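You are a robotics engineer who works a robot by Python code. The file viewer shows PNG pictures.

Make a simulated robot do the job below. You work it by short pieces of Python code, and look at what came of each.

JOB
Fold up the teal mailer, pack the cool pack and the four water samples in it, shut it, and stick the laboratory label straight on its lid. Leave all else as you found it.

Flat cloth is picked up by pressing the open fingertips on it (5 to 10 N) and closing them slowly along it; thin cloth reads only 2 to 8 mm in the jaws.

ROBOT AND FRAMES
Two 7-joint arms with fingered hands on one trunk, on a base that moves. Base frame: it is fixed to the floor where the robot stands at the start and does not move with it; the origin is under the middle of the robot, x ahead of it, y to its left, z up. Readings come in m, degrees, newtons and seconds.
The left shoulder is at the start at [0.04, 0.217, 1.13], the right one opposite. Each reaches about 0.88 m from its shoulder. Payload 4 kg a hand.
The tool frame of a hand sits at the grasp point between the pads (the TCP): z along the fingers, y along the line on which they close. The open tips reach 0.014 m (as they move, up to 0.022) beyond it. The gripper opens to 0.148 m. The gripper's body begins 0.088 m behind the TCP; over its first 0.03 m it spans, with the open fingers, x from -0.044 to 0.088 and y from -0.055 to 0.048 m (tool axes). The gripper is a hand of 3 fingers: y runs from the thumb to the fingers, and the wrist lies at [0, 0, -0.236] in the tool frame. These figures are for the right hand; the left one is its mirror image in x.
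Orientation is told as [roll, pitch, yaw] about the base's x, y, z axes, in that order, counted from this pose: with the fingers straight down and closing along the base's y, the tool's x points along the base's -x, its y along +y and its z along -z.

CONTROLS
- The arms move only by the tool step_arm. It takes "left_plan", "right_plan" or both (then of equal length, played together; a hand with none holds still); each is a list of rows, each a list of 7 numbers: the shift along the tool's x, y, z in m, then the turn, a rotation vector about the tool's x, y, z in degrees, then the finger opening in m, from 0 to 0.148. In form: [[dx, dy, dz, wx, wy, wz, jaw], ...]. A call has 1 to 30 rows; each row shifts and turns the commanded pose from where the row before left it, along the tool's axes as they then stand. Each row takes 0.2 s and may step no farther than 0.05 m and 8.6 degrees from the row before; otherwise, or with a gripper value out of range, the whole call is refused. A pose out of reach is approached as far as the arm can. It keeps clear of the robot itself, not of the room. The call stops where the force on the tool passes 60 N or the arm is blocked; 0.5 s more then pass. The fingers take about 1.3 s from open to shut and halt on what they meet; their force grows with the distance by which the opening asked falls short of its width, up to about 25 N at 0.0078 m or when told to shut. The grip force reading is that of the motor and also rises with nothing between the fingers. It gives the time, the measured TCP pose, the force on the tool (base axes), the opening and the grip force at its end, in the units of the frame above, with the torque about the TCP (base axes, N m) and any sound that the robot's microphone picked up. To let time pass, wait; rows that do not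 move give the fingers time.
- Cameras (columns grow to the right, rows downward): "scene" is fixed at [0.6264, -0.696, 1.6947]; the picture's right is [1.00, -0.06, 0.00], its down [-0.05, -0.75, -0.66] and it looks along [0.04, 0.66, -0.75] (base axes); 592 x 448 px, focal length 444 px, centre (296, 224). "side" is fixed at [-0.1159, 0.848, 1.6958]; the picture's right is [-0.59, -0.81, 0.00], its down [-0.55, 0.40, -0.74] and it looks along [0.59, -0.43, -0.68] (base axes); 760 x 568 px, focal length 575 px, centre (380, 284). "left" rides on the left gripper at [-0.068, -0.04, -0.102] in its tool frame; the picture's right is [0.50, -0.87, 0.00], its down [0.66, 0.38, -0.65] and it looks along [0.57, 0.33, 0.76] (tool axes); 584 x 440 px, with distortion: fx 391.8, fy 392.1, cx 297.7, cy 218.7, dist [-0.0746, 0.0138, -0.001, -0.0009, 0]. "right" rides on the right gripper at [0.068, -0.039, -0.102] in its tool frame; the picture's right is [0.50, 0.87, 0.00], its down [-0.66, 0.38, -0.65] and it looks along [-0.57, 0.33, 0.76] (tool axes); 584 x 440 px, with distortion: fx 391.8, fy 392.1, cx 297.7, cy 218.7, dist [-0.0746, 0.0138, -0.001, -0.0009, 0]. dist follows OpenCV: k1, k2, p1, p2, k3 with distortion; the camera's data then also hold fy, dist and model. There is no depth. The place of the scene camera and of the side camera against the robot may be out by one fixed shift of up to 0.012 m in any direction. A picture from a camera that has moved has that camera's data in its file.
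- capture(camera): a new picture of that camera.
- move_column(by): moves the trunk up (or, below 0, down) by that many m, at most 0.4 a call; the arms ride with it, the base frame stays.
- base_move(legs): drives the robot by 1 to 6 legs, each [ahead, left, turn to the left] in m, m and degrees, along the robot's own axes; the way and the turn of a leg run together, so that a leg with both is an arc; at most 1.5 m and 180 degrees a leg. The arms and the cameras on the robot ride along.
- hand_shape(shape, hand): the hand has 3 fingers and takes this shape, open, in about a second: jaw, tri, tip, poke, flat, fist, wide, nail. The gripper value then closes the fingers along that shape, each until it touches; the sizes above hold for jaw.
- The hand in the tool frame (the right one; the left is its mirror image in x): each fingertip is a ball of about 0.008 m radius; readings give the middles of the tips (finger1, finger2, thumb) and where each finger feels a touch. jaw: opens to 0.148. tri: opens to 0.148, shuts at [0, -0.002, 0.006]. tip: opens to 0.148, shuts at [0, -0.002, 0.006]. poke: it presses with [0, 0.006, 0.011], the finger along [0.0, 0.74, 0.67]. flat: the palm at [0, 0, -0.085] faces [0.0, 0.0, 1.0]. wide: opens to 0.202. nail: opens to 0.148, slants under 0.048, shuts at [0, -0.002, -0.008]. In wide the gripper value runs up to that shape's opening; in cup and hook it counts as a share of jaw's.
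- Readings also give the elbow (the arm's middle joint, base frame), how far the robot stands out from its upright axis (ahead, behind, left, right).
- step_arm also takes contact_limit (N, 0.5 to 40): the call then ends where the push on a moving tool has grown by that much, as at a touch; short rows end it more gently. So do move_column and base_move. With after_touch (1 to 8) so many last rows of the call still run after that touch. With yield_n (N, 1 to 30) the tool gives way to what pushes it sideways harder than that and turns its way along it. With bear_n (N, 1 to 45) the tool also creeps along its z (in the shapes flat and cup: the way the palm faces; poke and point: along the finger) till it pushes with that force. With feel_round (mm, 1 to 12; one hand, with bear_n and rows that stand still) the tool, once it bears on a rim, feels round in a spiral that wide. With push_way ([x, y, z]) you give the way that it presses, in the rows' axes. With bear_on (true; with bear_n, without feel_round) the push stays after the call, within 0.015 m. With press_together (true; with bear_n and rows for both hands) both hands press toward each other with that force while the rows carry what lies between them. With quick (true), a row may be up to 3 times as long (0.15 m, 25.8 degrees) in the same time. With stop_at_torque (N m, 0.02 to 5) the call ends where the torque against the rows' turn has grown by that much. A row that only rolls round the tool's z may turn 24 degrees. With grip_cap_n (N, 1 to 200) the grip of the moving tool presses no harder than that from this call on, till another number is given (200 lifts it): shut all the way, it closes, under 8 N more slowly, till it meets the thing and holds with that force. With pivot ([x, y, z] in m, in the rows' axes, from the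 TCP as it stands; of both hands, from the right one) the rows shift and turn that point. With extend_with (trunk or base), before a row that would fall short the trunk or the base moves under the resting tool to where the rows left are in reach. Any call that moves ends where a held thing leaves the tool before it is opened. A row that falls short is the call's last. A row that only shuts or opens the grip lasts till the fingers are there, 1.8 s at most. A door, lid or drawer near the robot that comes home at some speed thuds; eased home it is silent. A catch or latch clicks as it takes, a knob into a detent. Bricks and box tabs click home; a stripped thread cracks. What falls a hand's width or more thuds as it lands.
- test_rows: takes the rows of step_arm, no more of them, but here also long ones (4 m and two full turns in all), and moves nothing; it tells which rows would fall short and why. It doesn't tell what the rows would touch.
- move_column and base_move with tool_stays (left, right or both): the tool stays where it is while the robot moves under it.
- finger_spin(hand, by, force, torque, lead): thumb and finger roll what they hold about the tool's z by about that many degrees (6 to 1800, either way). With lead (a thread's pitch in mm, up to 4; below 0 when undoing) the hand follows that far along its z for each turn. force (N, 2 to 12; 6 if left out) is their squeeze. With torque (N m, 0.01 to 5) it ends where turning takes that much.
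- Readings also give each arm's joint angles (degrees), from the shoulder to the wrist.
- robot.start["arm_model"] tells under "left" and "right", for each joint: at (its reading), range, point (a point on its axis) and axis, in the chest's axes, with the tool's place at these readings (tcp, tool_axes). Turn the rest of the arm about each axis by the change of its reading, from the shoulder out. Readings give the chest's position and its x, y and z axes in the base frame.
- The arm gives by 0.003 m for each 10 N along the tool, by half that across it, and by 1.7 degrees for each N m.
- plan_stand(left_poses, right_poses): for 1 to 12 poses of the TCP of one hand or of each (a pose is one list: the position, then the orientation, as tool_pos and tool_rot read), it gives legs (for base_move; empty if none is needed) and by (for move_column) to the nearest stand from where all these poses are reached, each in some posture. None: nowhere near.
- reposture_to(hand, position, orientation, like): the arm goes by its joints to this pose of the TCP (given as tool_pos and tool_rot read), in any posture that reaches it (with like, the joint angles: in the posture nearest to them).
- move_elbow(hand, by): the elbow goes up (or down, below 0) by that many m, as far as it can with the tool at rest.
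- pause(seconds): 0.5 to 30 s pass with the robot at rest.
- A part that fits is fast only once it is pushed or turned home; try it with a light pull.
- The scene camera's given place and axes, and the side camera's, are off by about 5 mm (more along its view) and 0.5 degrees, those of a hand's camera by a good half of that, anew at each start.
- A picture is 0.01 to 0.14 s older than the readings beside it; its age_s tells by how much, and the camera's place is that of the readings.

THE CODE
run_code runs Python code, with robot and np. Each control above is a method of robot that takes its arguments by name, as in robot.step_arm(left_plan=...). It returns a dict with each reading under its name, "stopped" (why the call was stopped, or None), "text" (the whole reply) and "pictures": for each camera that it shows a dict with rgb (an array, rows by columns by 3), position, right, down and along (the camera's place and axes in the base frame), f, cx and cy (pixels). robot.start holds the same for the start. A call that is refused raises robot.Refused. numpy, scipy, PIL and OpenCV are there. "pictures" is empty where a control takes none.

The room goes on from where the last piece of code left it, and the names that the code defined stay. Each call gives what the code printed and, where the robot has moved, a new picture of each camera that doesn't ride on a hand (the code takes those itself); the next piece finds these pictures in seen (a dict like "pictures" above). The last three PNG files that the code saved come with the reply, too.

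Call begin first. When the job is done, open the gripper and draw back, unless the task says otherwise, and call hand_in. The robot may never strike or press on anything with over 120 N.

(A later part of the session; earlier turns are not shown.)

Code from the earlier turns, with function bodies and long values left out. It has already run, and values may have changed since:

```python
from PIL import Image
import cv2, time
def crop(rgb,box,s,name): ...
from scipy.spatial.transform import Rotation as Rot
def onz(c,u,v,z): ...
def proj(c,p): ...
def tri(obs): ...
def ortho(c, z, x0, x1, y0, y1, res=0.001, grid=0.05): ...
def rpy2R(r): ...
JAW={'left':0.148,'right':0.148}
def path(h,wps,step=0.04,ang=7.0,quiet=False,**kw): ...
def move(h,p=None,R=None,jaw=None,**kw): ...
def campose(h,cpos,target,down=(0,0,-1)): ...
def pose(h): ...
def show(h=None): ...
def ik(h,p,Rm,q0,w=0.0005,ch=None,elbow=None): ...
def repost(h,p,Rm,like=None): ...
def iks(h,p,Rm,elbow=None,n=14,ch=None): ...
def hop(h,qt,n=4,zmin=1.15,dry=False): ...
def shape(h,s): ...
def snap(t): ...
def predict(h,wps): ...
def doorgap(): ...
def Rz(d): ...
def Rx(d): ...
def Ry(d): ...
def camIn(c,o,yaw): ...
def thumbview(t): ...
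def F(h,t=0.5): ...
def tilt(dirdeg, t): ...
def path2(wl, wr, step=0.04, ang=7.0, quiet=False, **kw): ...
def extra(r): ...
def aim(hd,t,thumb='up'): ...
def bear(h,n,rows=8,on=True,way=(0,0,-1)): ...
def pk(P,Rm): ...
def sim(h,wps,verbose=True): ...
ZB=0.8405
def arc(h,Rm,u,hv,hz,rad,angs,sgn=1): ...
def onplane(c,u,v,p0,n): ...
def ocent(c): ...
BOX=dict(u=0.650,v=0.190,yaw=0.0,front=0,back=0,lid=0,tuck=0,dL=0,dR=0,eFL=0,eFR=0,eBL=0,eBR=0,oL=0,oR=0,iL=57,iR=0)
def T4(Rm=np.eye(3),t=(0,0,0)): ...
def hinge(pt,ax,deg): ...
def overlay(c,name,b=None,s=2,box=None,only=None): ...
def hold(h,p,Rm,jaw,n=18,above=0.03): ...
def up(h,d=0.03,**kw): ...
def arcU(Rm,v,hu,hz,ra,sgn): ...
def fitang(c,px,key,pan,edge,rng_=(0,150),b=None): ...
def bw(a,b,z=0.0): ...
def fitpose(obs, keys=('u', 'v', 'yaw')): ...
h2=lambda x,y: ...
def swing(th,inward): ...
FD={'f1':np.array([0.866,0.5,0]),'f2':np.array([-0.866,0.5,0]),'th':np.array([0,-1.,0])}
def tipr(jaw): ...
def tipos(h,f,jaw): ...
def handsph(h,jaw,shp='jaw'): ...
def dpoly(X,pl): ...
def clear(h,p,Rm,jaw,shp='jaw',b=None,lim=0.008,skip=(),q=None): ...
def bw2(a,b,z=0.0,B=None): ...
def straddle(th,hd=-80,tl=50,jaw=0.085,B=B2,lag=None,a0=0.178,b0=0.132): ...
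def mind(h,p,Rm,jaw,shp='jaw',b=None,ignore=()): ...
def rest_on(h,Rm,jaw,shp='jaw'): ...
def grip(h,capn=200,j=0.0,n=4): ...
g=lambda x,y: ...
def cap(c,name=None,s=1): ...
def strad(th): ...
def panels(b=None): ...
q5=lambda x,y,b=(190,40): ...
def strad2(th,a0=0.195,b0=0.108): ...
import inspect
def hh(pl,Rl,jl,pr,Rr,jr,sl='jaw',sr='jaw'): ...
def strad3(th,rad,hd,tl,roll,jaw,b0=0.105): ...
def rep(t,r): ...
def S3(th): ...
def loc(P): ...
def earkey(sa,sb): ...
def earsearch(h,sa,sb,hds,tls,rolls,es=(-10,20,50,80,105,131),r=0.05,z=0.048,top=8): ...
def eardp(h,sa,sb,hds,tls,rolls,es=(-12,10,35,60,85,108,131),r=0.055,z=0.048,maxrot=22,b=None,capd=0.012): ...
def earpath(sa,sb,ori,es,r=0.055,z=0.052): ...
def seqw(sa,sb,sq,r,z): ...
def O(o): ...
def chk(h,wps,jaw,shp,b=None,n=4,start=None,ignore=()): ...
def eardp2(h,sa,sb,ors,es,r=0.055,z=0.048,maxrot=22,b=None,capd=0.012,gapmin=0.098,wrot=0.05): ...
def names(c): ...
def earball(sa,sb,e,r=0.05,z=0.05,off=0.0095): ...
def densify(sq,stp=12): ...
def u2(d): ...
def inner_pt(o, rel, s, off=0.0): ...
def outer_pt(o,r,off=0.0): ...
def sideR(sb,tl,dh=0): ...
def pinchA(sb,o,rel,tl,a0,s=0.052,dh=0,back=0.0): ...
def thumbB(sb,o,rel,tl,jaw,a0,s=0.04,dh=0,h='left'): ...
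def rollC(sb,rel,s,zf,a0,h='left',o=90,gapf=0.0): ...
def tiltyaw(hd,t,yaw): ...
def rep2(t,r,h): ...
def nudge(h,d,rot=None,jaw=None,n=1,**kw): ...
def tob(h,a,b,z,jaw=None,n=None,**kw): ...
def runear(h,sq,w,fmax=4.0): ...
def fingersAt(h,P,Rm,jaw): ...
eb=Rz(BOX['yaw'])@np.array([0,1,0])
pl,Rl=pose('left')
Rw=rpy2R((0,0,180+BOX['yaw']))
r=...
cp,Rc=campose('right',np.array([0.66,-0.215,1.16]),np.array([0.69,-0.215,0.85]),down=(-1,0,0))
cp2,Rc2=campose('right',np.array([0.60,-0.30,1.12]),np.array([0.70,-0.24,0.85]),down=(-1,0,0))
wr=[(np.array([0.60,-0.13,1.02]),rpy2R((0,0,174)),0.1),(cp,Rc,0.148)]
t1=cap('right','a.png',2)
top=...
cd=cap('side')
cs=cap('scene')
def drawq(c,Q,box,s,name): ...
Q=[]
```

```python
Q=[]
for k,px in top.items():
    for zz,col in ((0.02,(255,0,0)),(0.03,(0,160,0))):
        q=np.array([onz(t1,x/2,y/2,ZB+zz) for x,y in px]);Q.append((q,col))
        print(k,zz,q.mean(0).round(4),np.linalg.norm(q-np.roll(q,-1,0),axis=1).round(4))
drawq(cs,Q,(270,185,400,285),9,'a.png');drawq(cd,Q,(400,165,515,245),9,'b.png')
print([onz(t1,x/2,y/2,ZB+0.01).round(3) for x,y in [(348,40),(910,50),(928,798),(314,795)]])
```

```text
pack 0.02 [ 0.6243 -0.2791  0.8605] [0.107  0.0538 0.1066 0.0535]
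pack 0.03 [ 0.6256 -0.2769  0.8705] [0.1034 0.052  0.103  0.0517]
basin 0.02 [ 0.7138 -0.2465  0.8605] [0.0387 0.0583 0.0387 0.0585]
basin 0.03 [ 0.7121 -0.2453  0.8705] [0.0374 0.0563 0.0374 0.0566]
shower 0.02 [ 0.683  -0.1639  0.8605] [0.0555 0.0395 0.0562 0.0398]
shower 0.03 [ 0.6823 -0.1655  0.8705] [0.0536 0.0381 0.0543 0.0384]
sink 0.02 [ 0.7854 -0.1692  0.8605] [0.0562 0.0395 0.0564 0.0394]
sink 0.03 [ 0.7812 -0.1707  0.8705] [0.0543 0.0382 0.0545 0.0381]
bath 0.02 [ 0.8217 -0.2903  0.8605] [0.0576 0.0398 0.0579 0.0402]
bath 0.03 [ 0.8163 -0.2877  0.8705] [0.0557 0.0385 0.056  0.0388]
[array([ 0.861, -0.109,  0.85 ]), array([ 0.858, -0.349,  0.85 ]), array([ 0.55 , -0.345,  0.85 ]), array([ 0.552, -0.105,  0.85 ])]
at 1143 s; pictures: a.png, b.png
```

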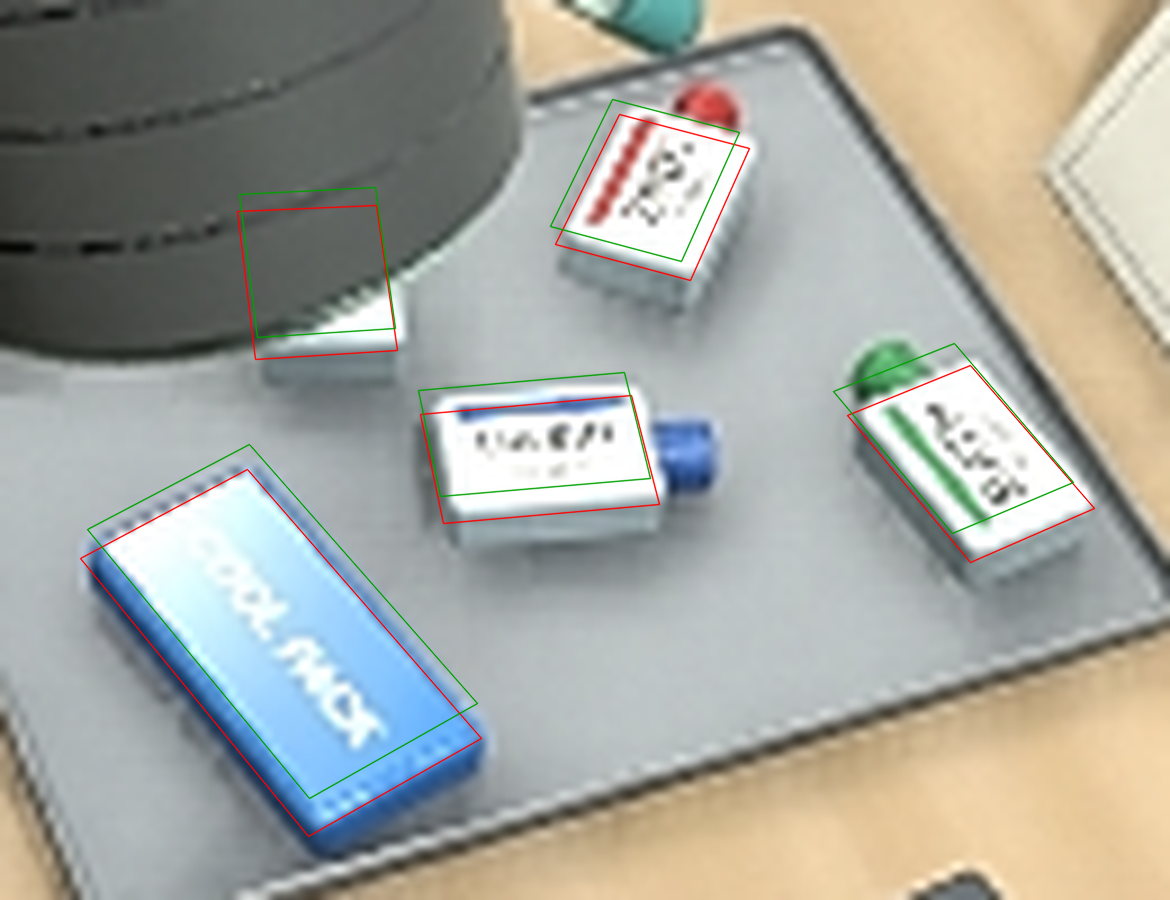

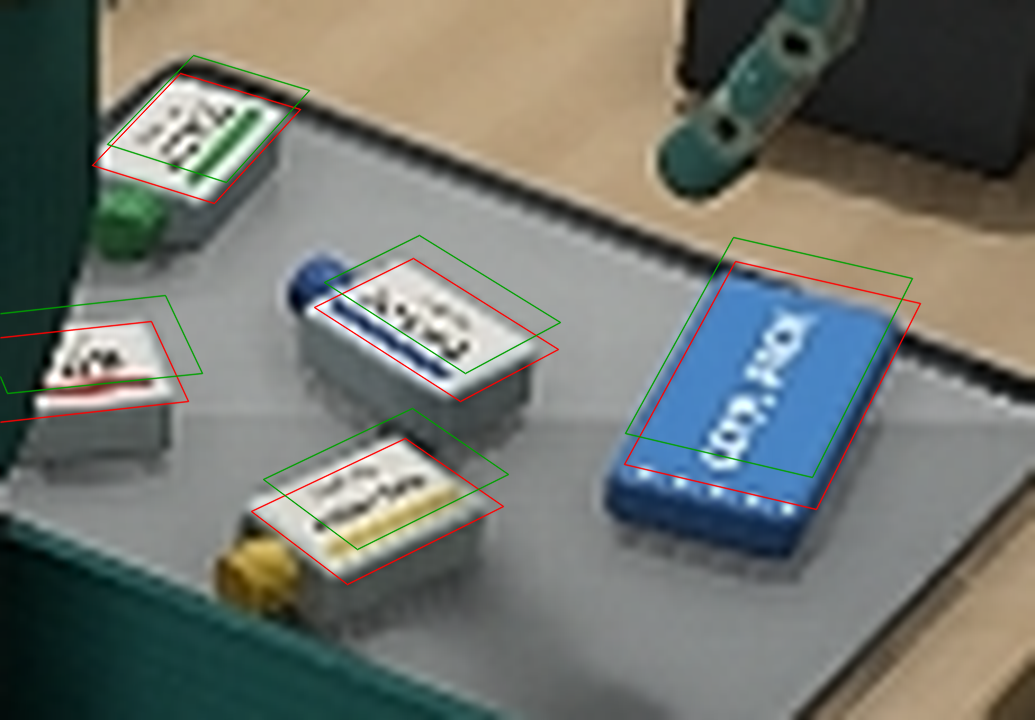

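```python
OBJ={}
for k,px in top.items():
    zz=0.021 if k=='pack' else 0.0235
    q=np.array([onz(t1,x/2,y/2,ZB+zz) for x,y in px]);e1=(q[1]-q[0]+q[2]-q[3])/2;e2=(q[2]-q[1]+q[3]-q[0])/2
    if np.linalg.norm(e1)<np.linalg.norm(e2): e1,e2=e2,e1
    OBJ[k]=dict(c=q.mean(0)[:2],ang=float(np.degrees(np.arctan2(e1[1],e1[0]))%180),L=float(np.linalg.norm(e1)),W=float(np.linalg.norm(e2)));print(k,OBJ[k])
R180=rpy2R((0,0,180))
w=(np.array([0.62,-0.17,1.02]),rpy2R((0,0,165)),0.12)
path('right',[w],step=0.02);path('right',[w],step=0.02)
w=(bw(-0.03,0.0,0.17),rpy2R((0,0,195)),0.12);chk('right',[w],0.12,'jaw');path('right',[w],step=0.025)
cr=cap('right');overlay(cr,'a.png',s=2);cs=cap('scene');cd=cap('side');overlay(cd,'b.png',s=4,box=(280,130,540,380))
```

```text
pack {'c': array([ 0.6244, -0.2789]), 'ang': 102.02555616921136, 'L': 0.10645917996545864, 'W': 0.0534731402937758}
basin {'c': array([ 0.7132, -0.2461]), 'ang': 164.86267977741383, 'L': 0.057721922643101956, 'W': 0.03827082331225062}
shower {'c': array([ 0.6828, -0.1644]), 'ang': 73.20432918493826, 'L': 0.055173869623099406, 'W': 0.0391482857204389}
sink {'c': array([ 0.7839, -0.1697]), 'ang': 46.19631929954792, 'L': 0.05564344336673924, 'W': 0.03897853687074565}
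bath {'c': array([ 0.8198, -0.2894]), 'ang': 96.25275527642724, 'L': 0.05706956655127763, 'W': 0.039533984784966475}
R p [ 0.62   -0.1704  1.0202] r [  0.2   0.2 165. ] F [ 0.2 -1.   0.7] w 0.118 g 0.0 el [ 0.54 -0.43  1.32] q [ 115   33 -109  118 -101   91  -22]
R p [ 0.6201 -0.1708  1.0186] r [ -0.2  -0.3 164.9] F [-0.5  0.3 -0.2] w 0.118 g 0.1 el [ 0.54 -0.43  1.31] q [ 115   33 -109  118 -101   91  -22]
   tuck/cam:26
R p [0.6138 0.0755 1.0125] r [   0.1    0.1 -165.2] F [-0.4 -0.2  0. ] w 0.118 g 0.0 el [ 0.58 -0.2   1.31] q [ 110   -5 -103   91  -97   91  -41]
at 1148 s; pictures: scene, side, a.png, b.png
```

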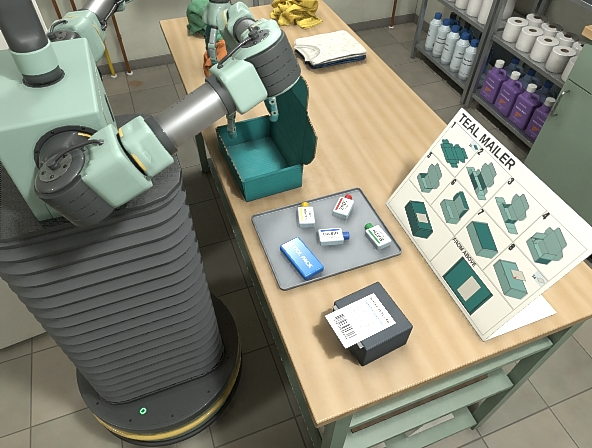

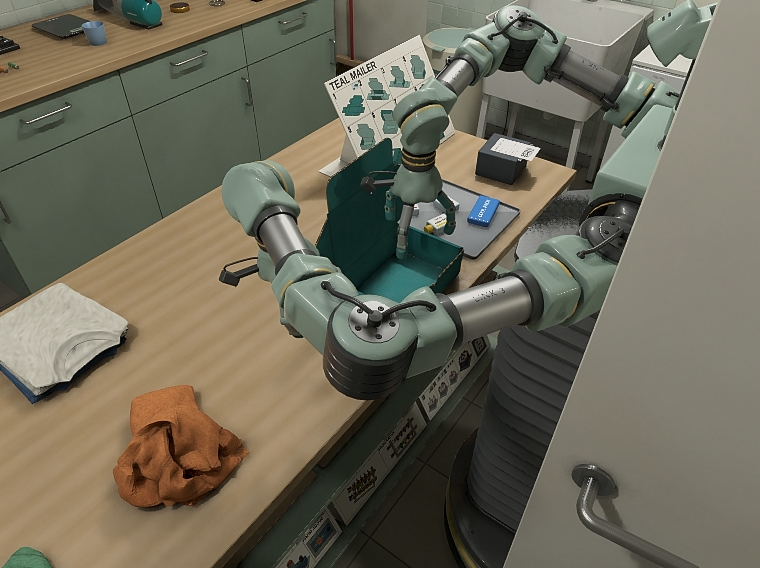

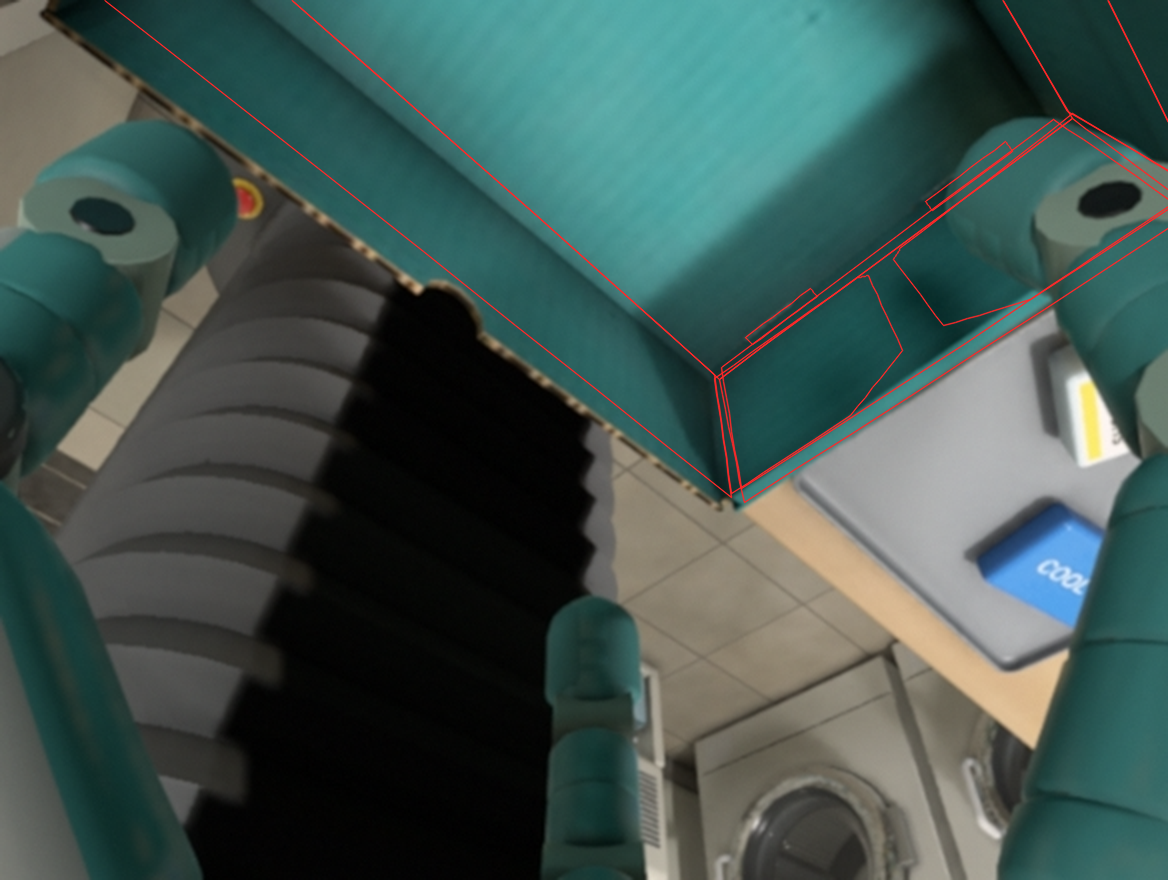

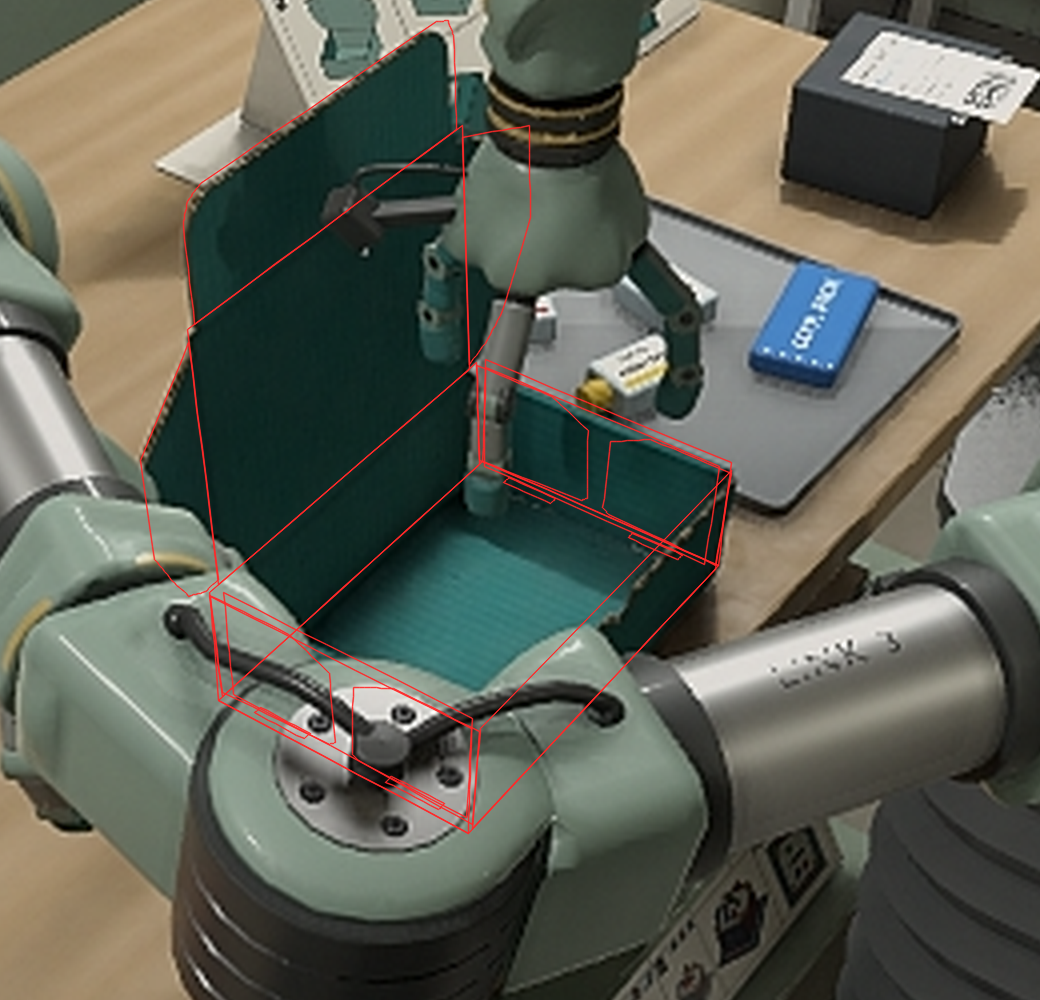

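```python
cs=cap('scene');cd=cap('side');cr=cap('right')
overlay(cr,'a.png',s=2)
crop(cs['rgb'],(130,60,480,360),3,'b.png')
crop(cd['rgb'],(200,80,640,420),2.5,'c.png')
show('right');show('left')
```

```text
R p [0.6138 0.0755 1.0125] r [   0.1    0.1 -165.2] F [-0.4 -0.2  0. ] w 0.118 g 0.0 el [ 0.58 -0.2   1.31] q [ 110   -5 -103   91  -97   91  -41]
L p [0.629  0.3697 1.0304] r [ 6.  10.5 84.6] F [ 0.3 -0.6 -0.9] w 0.0694 g 0.0 el [0.39 0.51 1.22] q [ 101   70  -90   97 -117  125  -20]
at 1148 s; pictures: a.png, b.png, c.png
```

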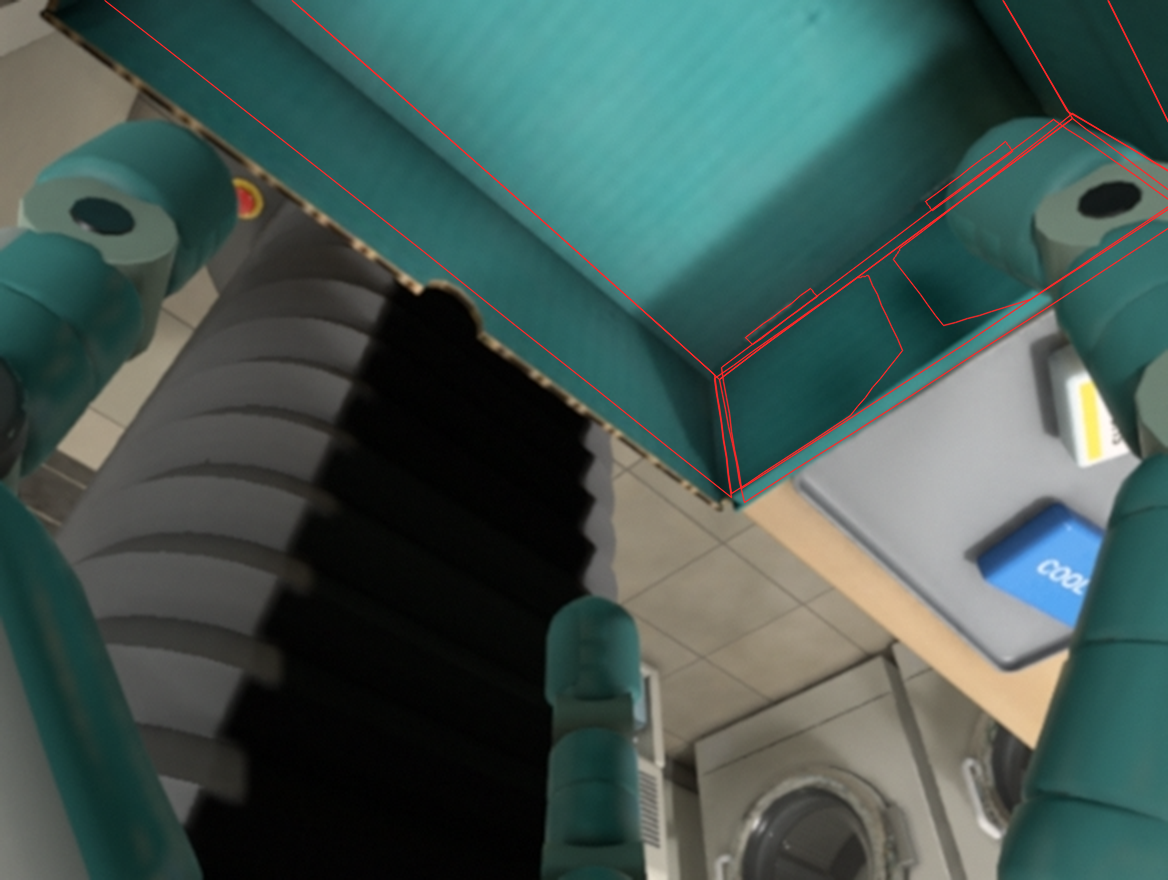

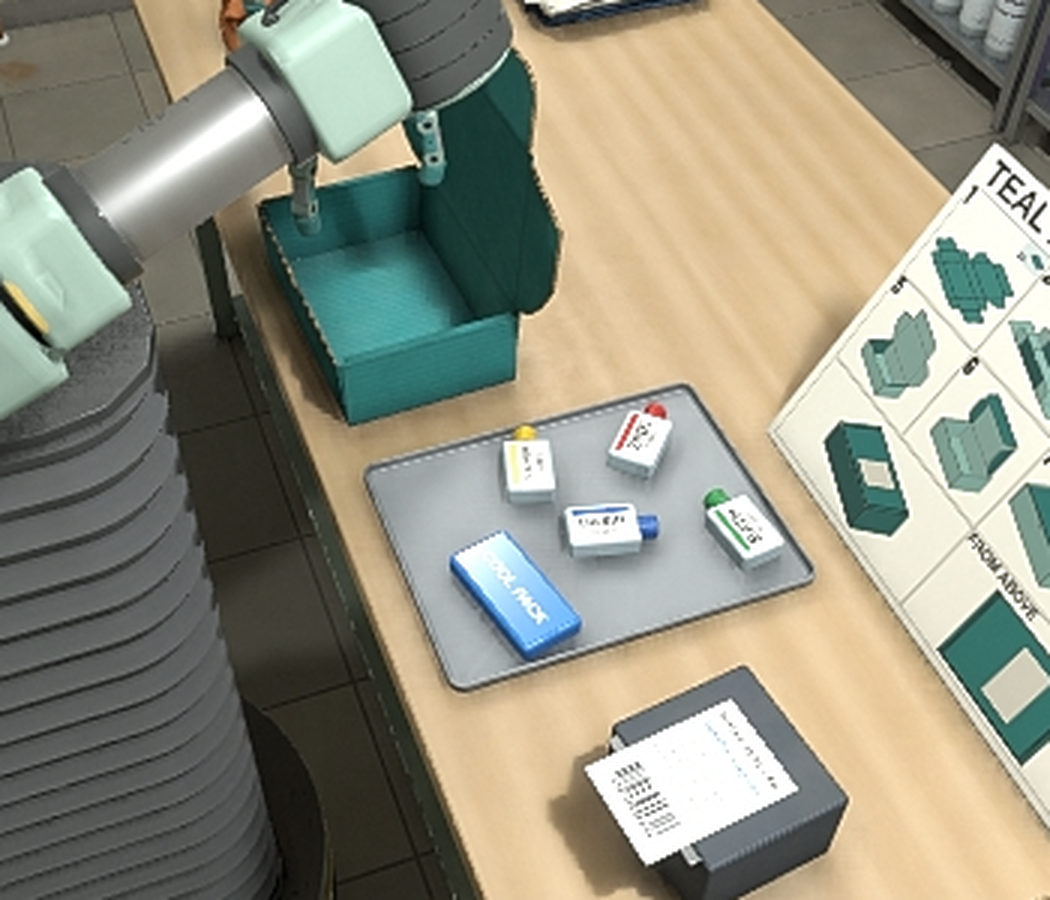

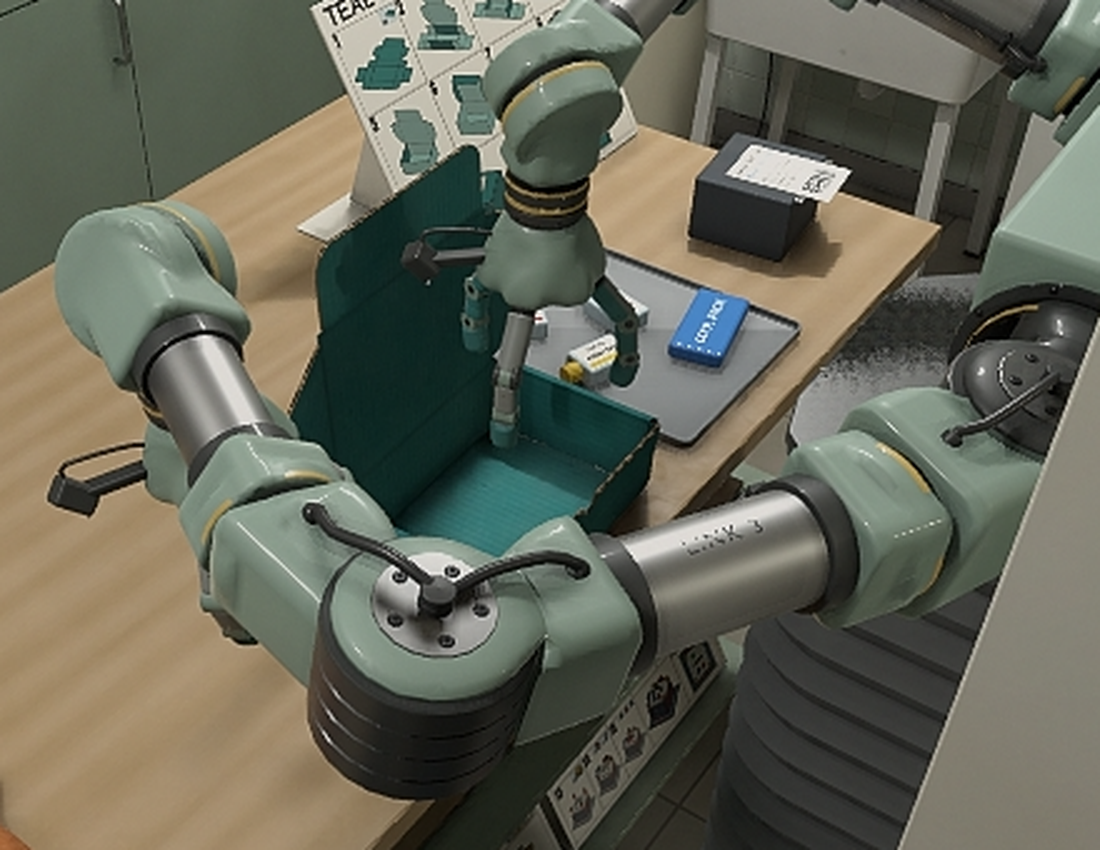

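```python
S=lambda x,y:(130+x/3,60+y/3)
print(panels()['front'].round(3))
f1=fitpose([(cr,(45/2,12/2),('front',3)),(cr,(722/2,510/2),('front',0)),(cr,(712/2,372/2),(-0.078,-0.1145,0))])
f2=fitpose([(cs,S(352,422),(-0.0795,-0.1245,-0.003)),(cs,S(515,378),(0.0795,-0.1245,-0.003)),(cs,S(340,365),(-0.0795,-0.1245,0.074)),(cs,S(262,203),(-0.0795,0.12,0.074)),(cs,S(422,232),(0.078,0.1145,0))])
BOX.update(f1)
overlay(cr,'a.png',s=2);overlay(cs,'b.png',s=5,box=(190,50,340,220));overlay(cd,'c.png',s=5,box=(300,120,490,320))
```

```text
[[ 0.563 -0.044  0.915]
 [ 0.566 -0.044  0.844]
 [ 0.566  0.194  0.844]
 [ 0.563  0.194  0.915]]
{'u': np.float64(0.6371), 'v': np.float64(0.0772), 'yaw': np.float64(2.0061)} res [ 2.   0.8  1.1 -3.5 -4.8 -0.5]
{'u': np.float64(0.6419), 'v': np.float64(0.0825), 'yaw': np.float64(1.0224)} res [-0.7  1.6 -0.1  0.3  0.8 -0.6  0.  -0.5 -0.1 -1.2]
at 1148 s; pictures: a.png, b.png, c.png
```

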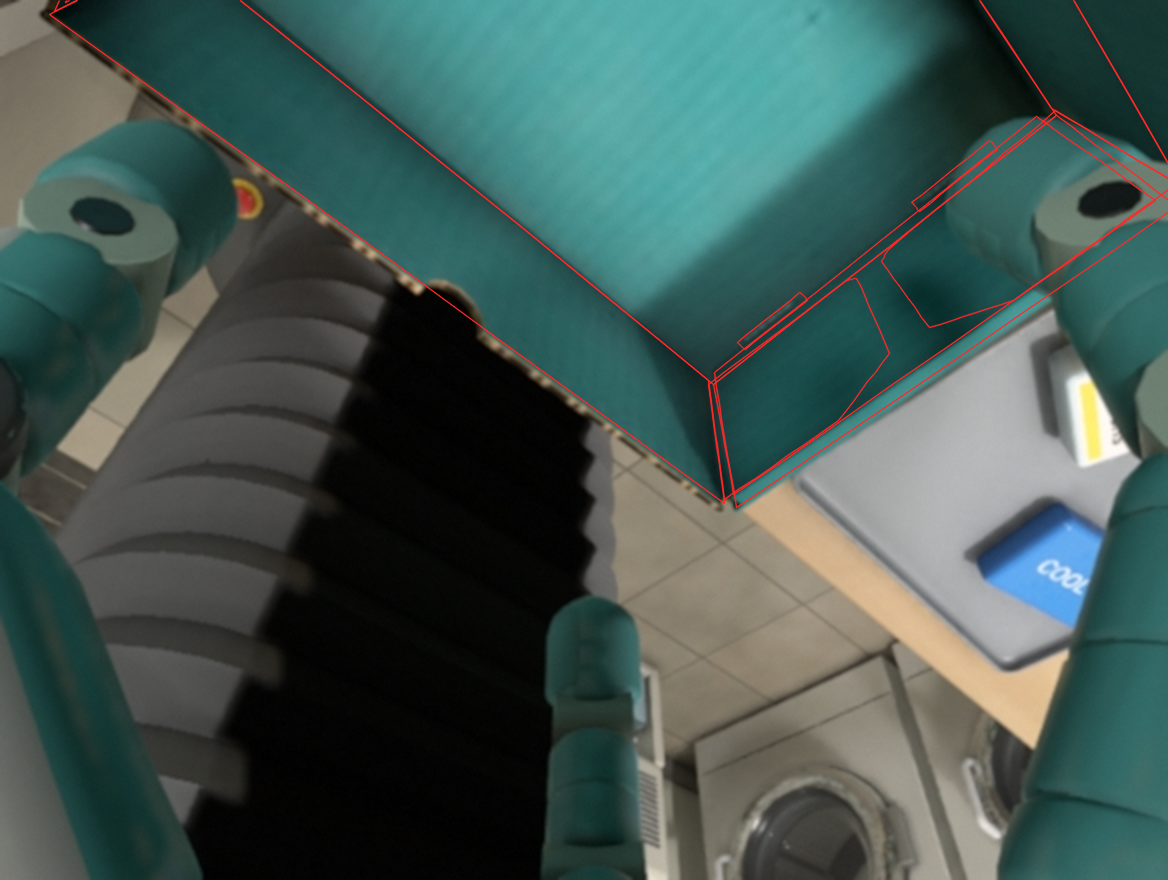

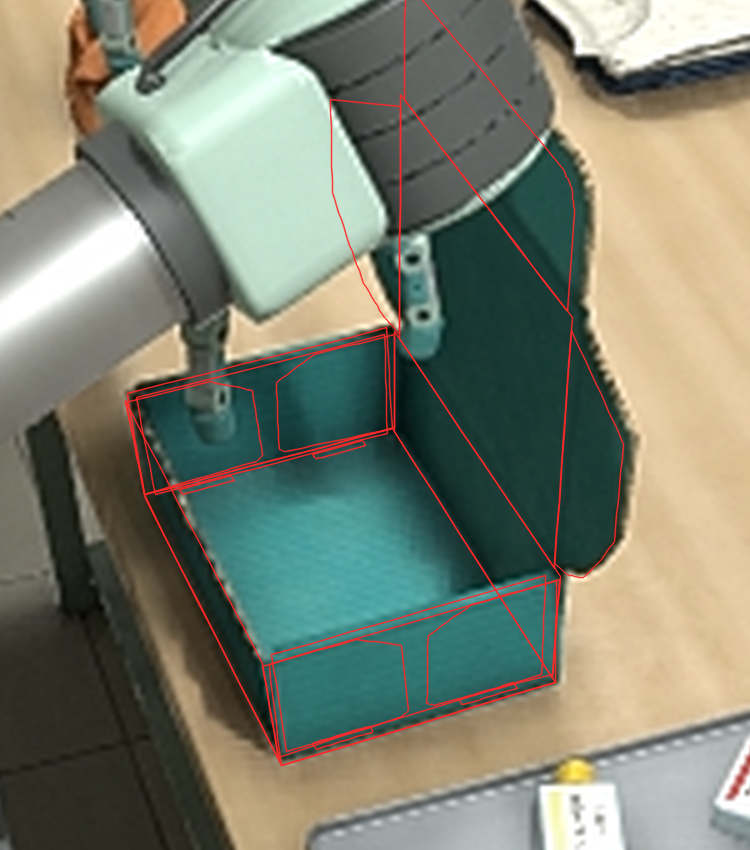

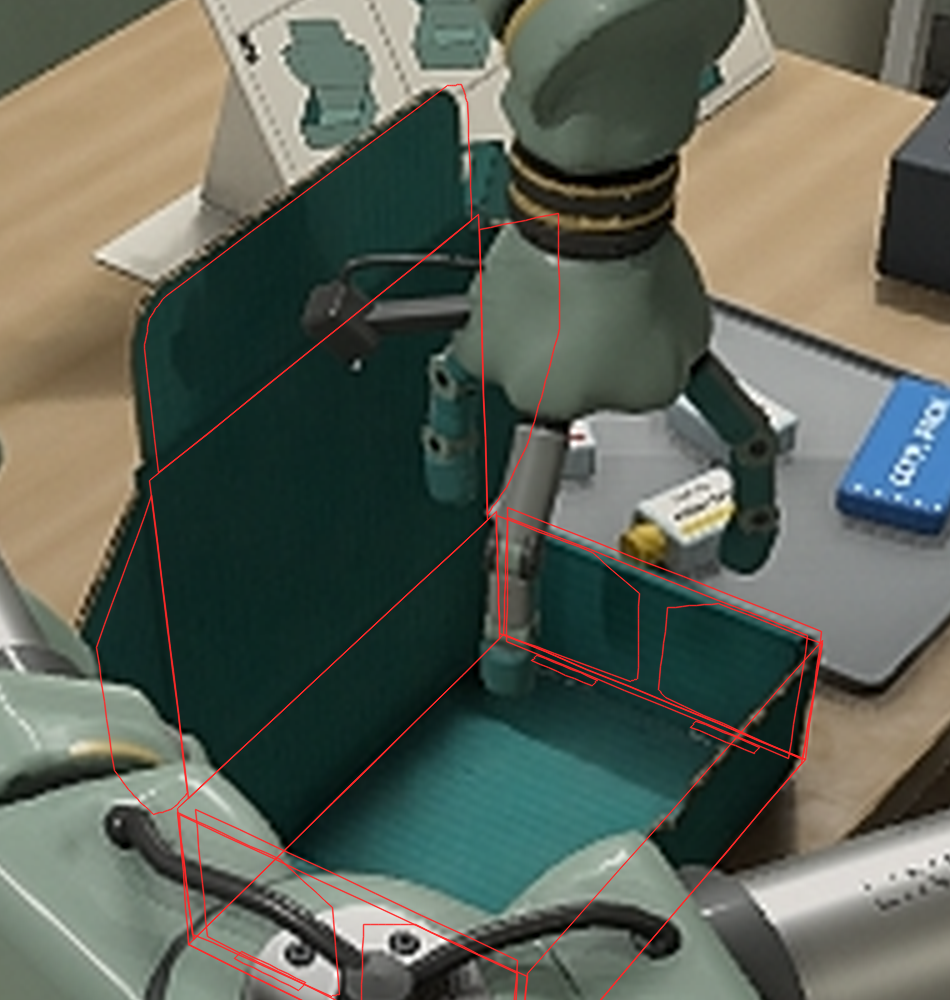

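```python
BOX.update(u=0.639,v=0.079,yaw=1.6,back=86)
print(OBJ)
V=lambda y:rpy2R((0,0,y))
def gpose(n,psi=None,along=0.0,off=None,z=0.0195):
    c=np.array(OBJ[n]['c'][:2]) if isinstance(OBJ[n],dict) else None
    return c
wps=[((0.605,0.06,1.02),V(185),0.10),((0.60,-0.2,1.02),V(180),0.10),((0.613,-0.275,0.98),V(102),0.10)]
chk('right',wps,0.12,'jaw');sim('right',wps)
```

```text
{'pack': {'c': array([ 0.6244, -0.2789]), 'ang': 102.02555616921136, 'L': 0.10645917996545864, 'W': 0.0534731402937758}, 'basin': {'c': array([ 0.7132, -0.2461]), 'ang': 164.86267977741383, 'L': 0.057721922643101956, 'W': 0.03827082331225062}, 'shower': {'c': array([ 0.6828, -0.1644]), 'ang': 73.20432918493826, 'L': 0.055173869623099406, 'W': 0.0391482857204389}, 'sink': {'c': array([ 0.7839, -0.1697]), 'ang': 46.19631929954792, 'L': 0.05564344336673924, 'W': 0.03897853687074565}, 'bath': {'c': array([ 0.8198, -0.2894]), 'ang': 96.25275527642724, 'L': 0.05706956655127763, 'W': 0.039533984784966475}}
   tuck/cam:41 | tuck/cam:43 | dR/th.m:114
   q [ 111   -2 -102   94  -97   91  -30] el [ 0.59 -0.21  1.31] err 0.000
   q [ 116   38 -111  123 -101   91  -38] el [ 0.52 -0.46  1.31] err 0.000
   q [ 110   50 -111  122 -111   94   29] el [ 0.49 -0.52  1.27] err 0.000
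  worst 0.000 doorgap 9.000 | every row is in reach
at 1148 s; pictures: scene, side
```

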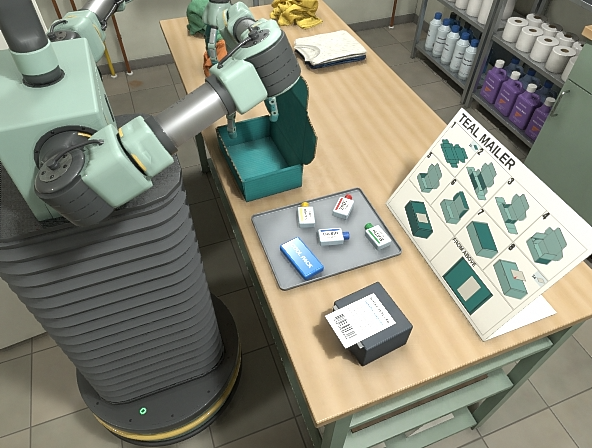

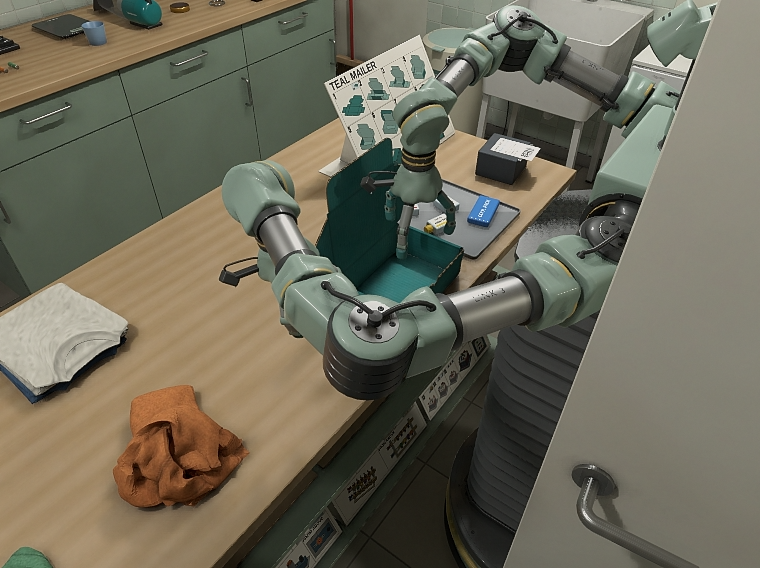

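```python
def gp(n,psi=None,along=0.0,off=None):
    o=OBJ[n];psi=o['ang'] if psi is None else psi
    off=(0.0115 if n=='pack' else 0.0085) if off is None else off
    ex=np.array([np.cos(np.radians(psi)),np.sin(np.radians(psi))]);ey=np.array([-ex[1],ex[0]])
    return o['c']+ex*along+ey*off,psi
def objov(c,name,p=None,Rm=None,jaw=None,s=2):
    im=np.array(Image.fromarray(c['rgb']).resize((int(c['rgb'].shape[1]*s),int(c['rgb'].shape[0]*s)),Image.LANCZOS)).copy()
    for n,o in OBJ.items():
        if o.get('gone'): continue
        z=ZB+(0.021 if n=='pack' else 0.0235);ex=np.array([np.cos(np.radians(o['ang'])),np.sin(np.radians(o['ang']))]);ey=np.array([-ex[1],ex[0]])
        P=np.array([[*(o['c']+ex*i*o['L']/2+ey*j*o['W']/2),z] for i,j in[(1,1),(1,-1),(-1,-1),(-1,1)]])
        if ((P-c['position'])@c['along']).min()<0.03: continue
        cv2.polylines(im,[np.round(proj(c,P)*s).astype(np.int32)],True,(255,40,40),1,cv2.LINE_AA)
    if p is not None:
        for f in FD:
            t=np.array(p)+Rm@tipos('right',f,jaw)
            P=np.array([t+0.008*np.array([np.cos(a),np.sin(a),0]) for a in np.linspace(0,6.283,16)])
            cv2.polylines(im,[np.round(proj(c,P)*s).astype(np.int32)],True,(255,255,0),1,cv2.LINE_AA)
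    Image.fromarray(im).save(name)
xy,psi=gp('pack',along=0.006);print(xy,psi)
path('right',wps[:2]+[((*xy,0.98),V(psi),0.105),((*xy,0.915),V(psi),0.105)])
cr=cap('right');objov(cr,'a.png',(*xy,ZB+0.0195),V(psi),0.105)
```

```text
[ 0.6119 -0.2754] 102.02555616921136
R p [ 0.6159 -0.2773  0.9179] r [  0.3   0.2 102. ] F [-0.4 -0.6  0. ] w 0.1028 g 0.0 el [ 0.5  -0.52  1.23] q [ 103   49 -114  122 -116   88   33]
at 1154 s; pictures: scene, side, a.png
```

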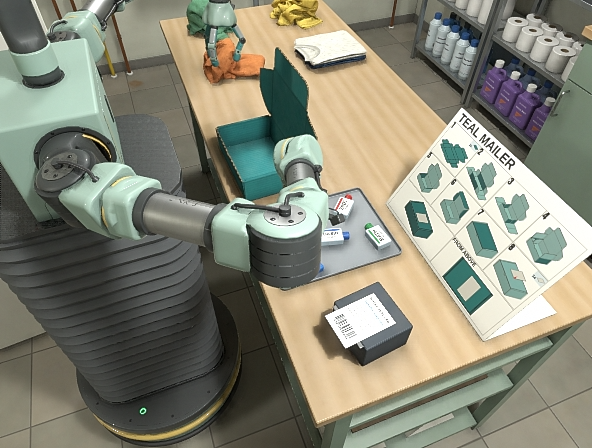

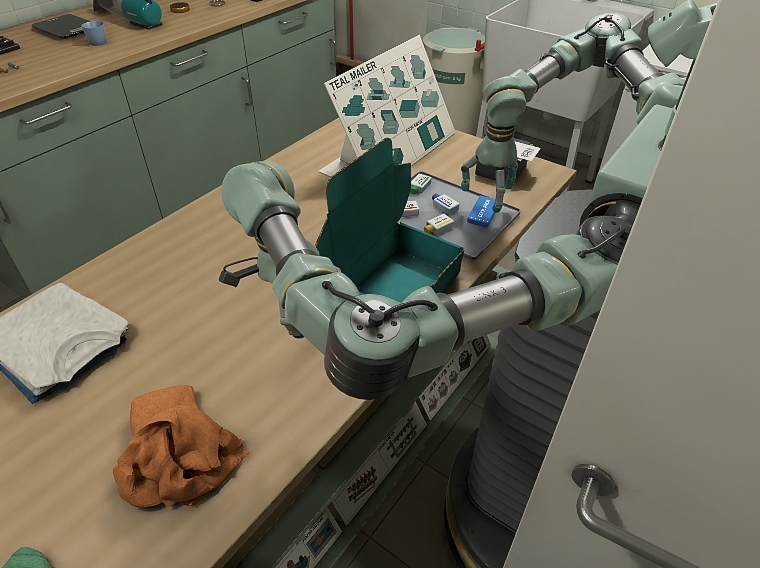

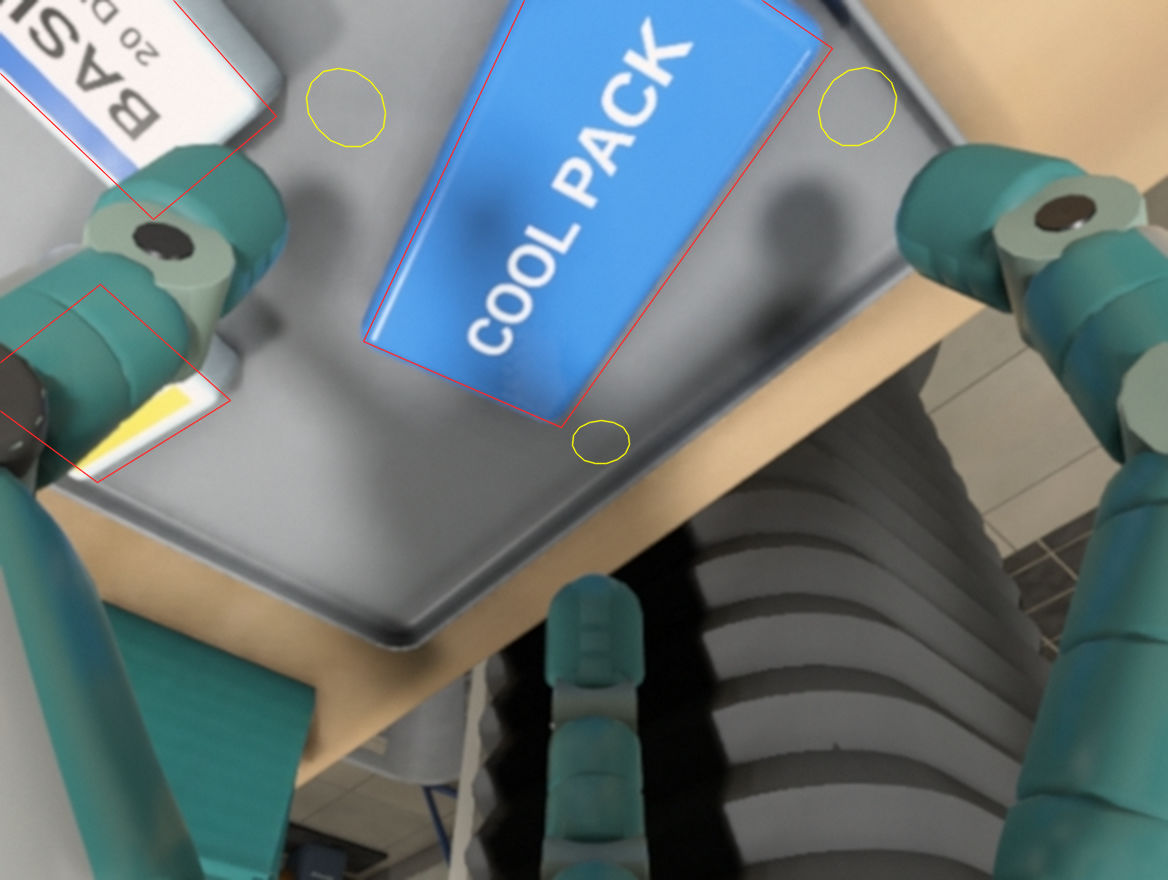

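```python
def goto(h,p,Rm=None,jaw=None,n=None,**kw):
    # precise relative correction to pose
    p0,R0_=pose(h);d=np.array(p,float)-p0
    rot=None if Rm is None else np.degrees(Rot.from_matrix(Rm@R0_.T).as_rotvec())
    n=n or max(1,int(np.ceil(np.linalg.norm(d)/0.008)),int(np.ceil((0 if rot is None else np.linalg.norm(rot))/4)))
    r=nudge(h,d,rot,jaw,n,**kw)
    if r['stopped']: print('STOPPED',r['stopped'])
    e=extra(r)
    if e: print('  >',e)
    return r
xy,psi=gp('pack',along=0.005,off=0.010)
goto('right',(*xy,0.885),V(psi));show('right')
goto('right',(*xy,ZB+0.0195),V(psi),contact_limit=5);show('right')
r=grip('right',12,0.0,n=6);show('right');print(r['text'][-900:])
cr=cap('right','a.png',1.5)
```

```text
R p [ 0.6129 -0.2755  0.883 ] r [ -0.4   0.  102.1] F [ 0.1  0.5 -0.6] w 0.1028 g 0.1 el [ 0.5  -0.52  1.21] q [  98   49 -115  122 -120   84   37]
R p [ 0.6126 -0.2766  0.8603] r [  0.3  -0.2 102.1] F [ 0.7 -0.2  0.4] w 0.1028 g 0.0 el [ 0.5  -0.52  1.2 ] q [  95   49 -116  121 -122   82   37]
  grip right 0.016 0.0 None stopped in row 6 (right hand): the held thing left the tool; the commanded pose is now the measured one
R p [ 0.6126 -0.2765  0.8603] r [  0.3  -0.2 102.1] F [ 0.9  0.3 -0.4] w 0.016 g 0.0 el [ 0.5  -0.52  1.2 ] q [  95   49 -116  121 -122   82   37]
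 1.2206]
right_tool_pos: [0.6681, -0.0737, 0.8603]
right_tool_rot: [0.3, -0.2, 120.1]
right_contact_force: [0.8, 0.6, -0.4]
right_mean force: [0.21, -0.13, -0.03]
right_moment: [-0.03, -0.01, -0.01]
right_gripper_width: 0.016
right_gripper_force: 0.0
right_shape: jaw
right_fingertips: [[0.0141, 0.0087, 0.0058], [-0.0127, 0.0068, 0.0063], [0.0, -0.0176, 0.0063]]
right_joint angles: [95.4, 48.9, -115.8, 120.8, -121.8, 82.2, 36.8]
right_elbow: [0.6385, -0.3349, 1.1994]
right joints allow a turn about the tool's z of: [170.0, -220.0]
trunk travel left (down, up): [-0.358, 0.147]
robot x, y, heading: [0.208, 0.0251, 18.0]
stands out: [0.508, 0.276, 0.614, 0.547]
chest position: [0.2102, 0.0251, 1.1871]
chest axes: [[0.9513, 0.3083, -0.004], [-0.3083, 0.9513, -0.0007], [0.0035, 0.0019, 1.0]]
stopped in row 6 (right hand): the held thing left the tool; the commanded pose is now the measured one
at 1160 s; pictures: scene, side, a.png
```

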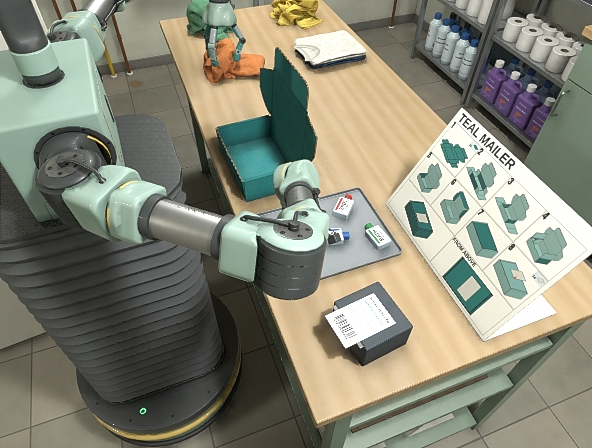

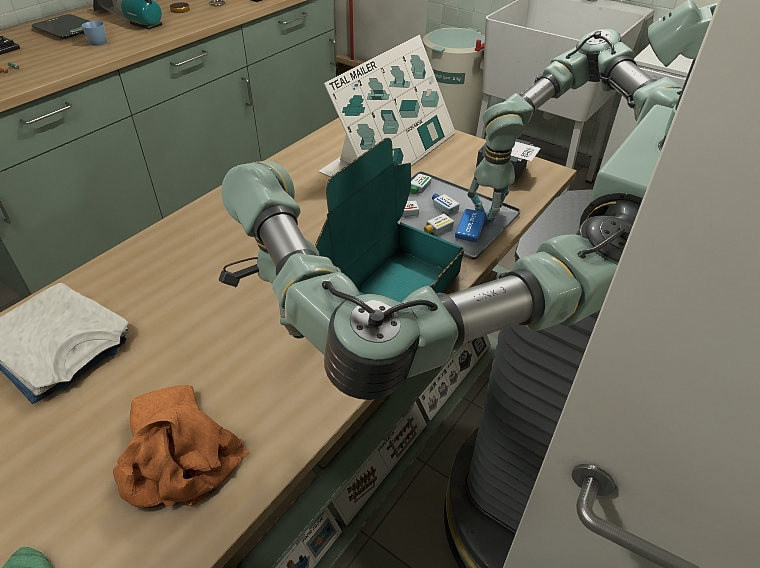

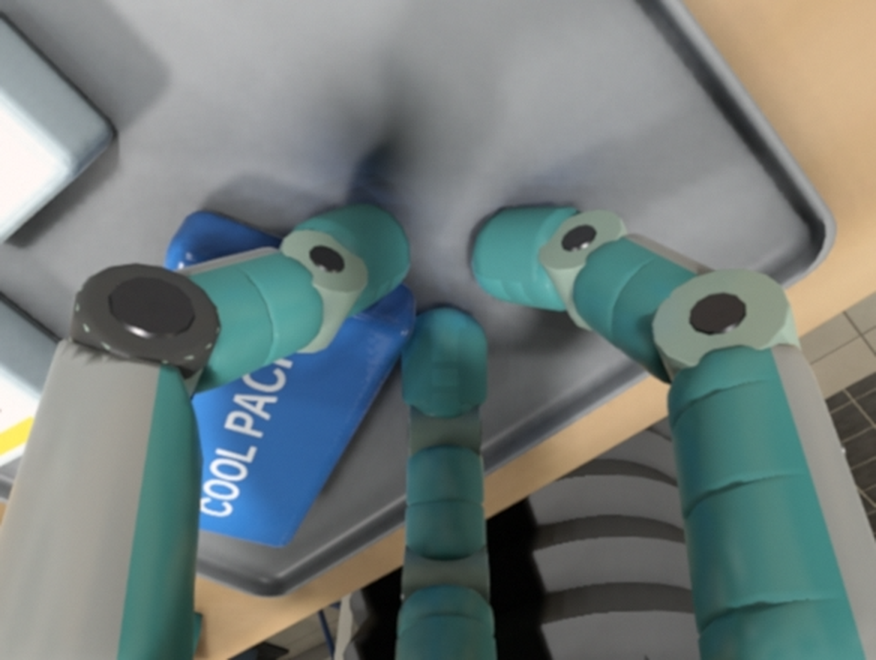

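```python
JAW['right']=0.016
up('right',0.03);show('right')
cpos=np.array([0.64,-0.27,1.08])
move('right',(0.625,-0.235,0.975),V(102),0.148)
cr=cap('right');objov(cr,'a.png')
Image.fromarray(ortho(cr,ZB+0.021,0.53,0.78,-0.36,-0.08,res=0.0003,grid=0.02)).save('b.png')
```

```text
R p [ 0.6124 -0.276   0.8892] r [  0.2  -0.2 102.1] F [ 0.3 -0.2  0.5] w 0.0165 g 0.1 el [ 0.5  -0.52  1.22] q [  99   50 -114  122 -119   85   35]
R p [ 0.6246 -0.2351  0.9759] r [  0.3  -0.1 102.1] F [0.4 0.4 0.1] w 0.1341 g 0.2 el [ 0.51 -0.49  1.26] q [ 108   44 -108  120 -110   94   33]
at 1163 s; pictures: scene, side, a.png, b.png
```

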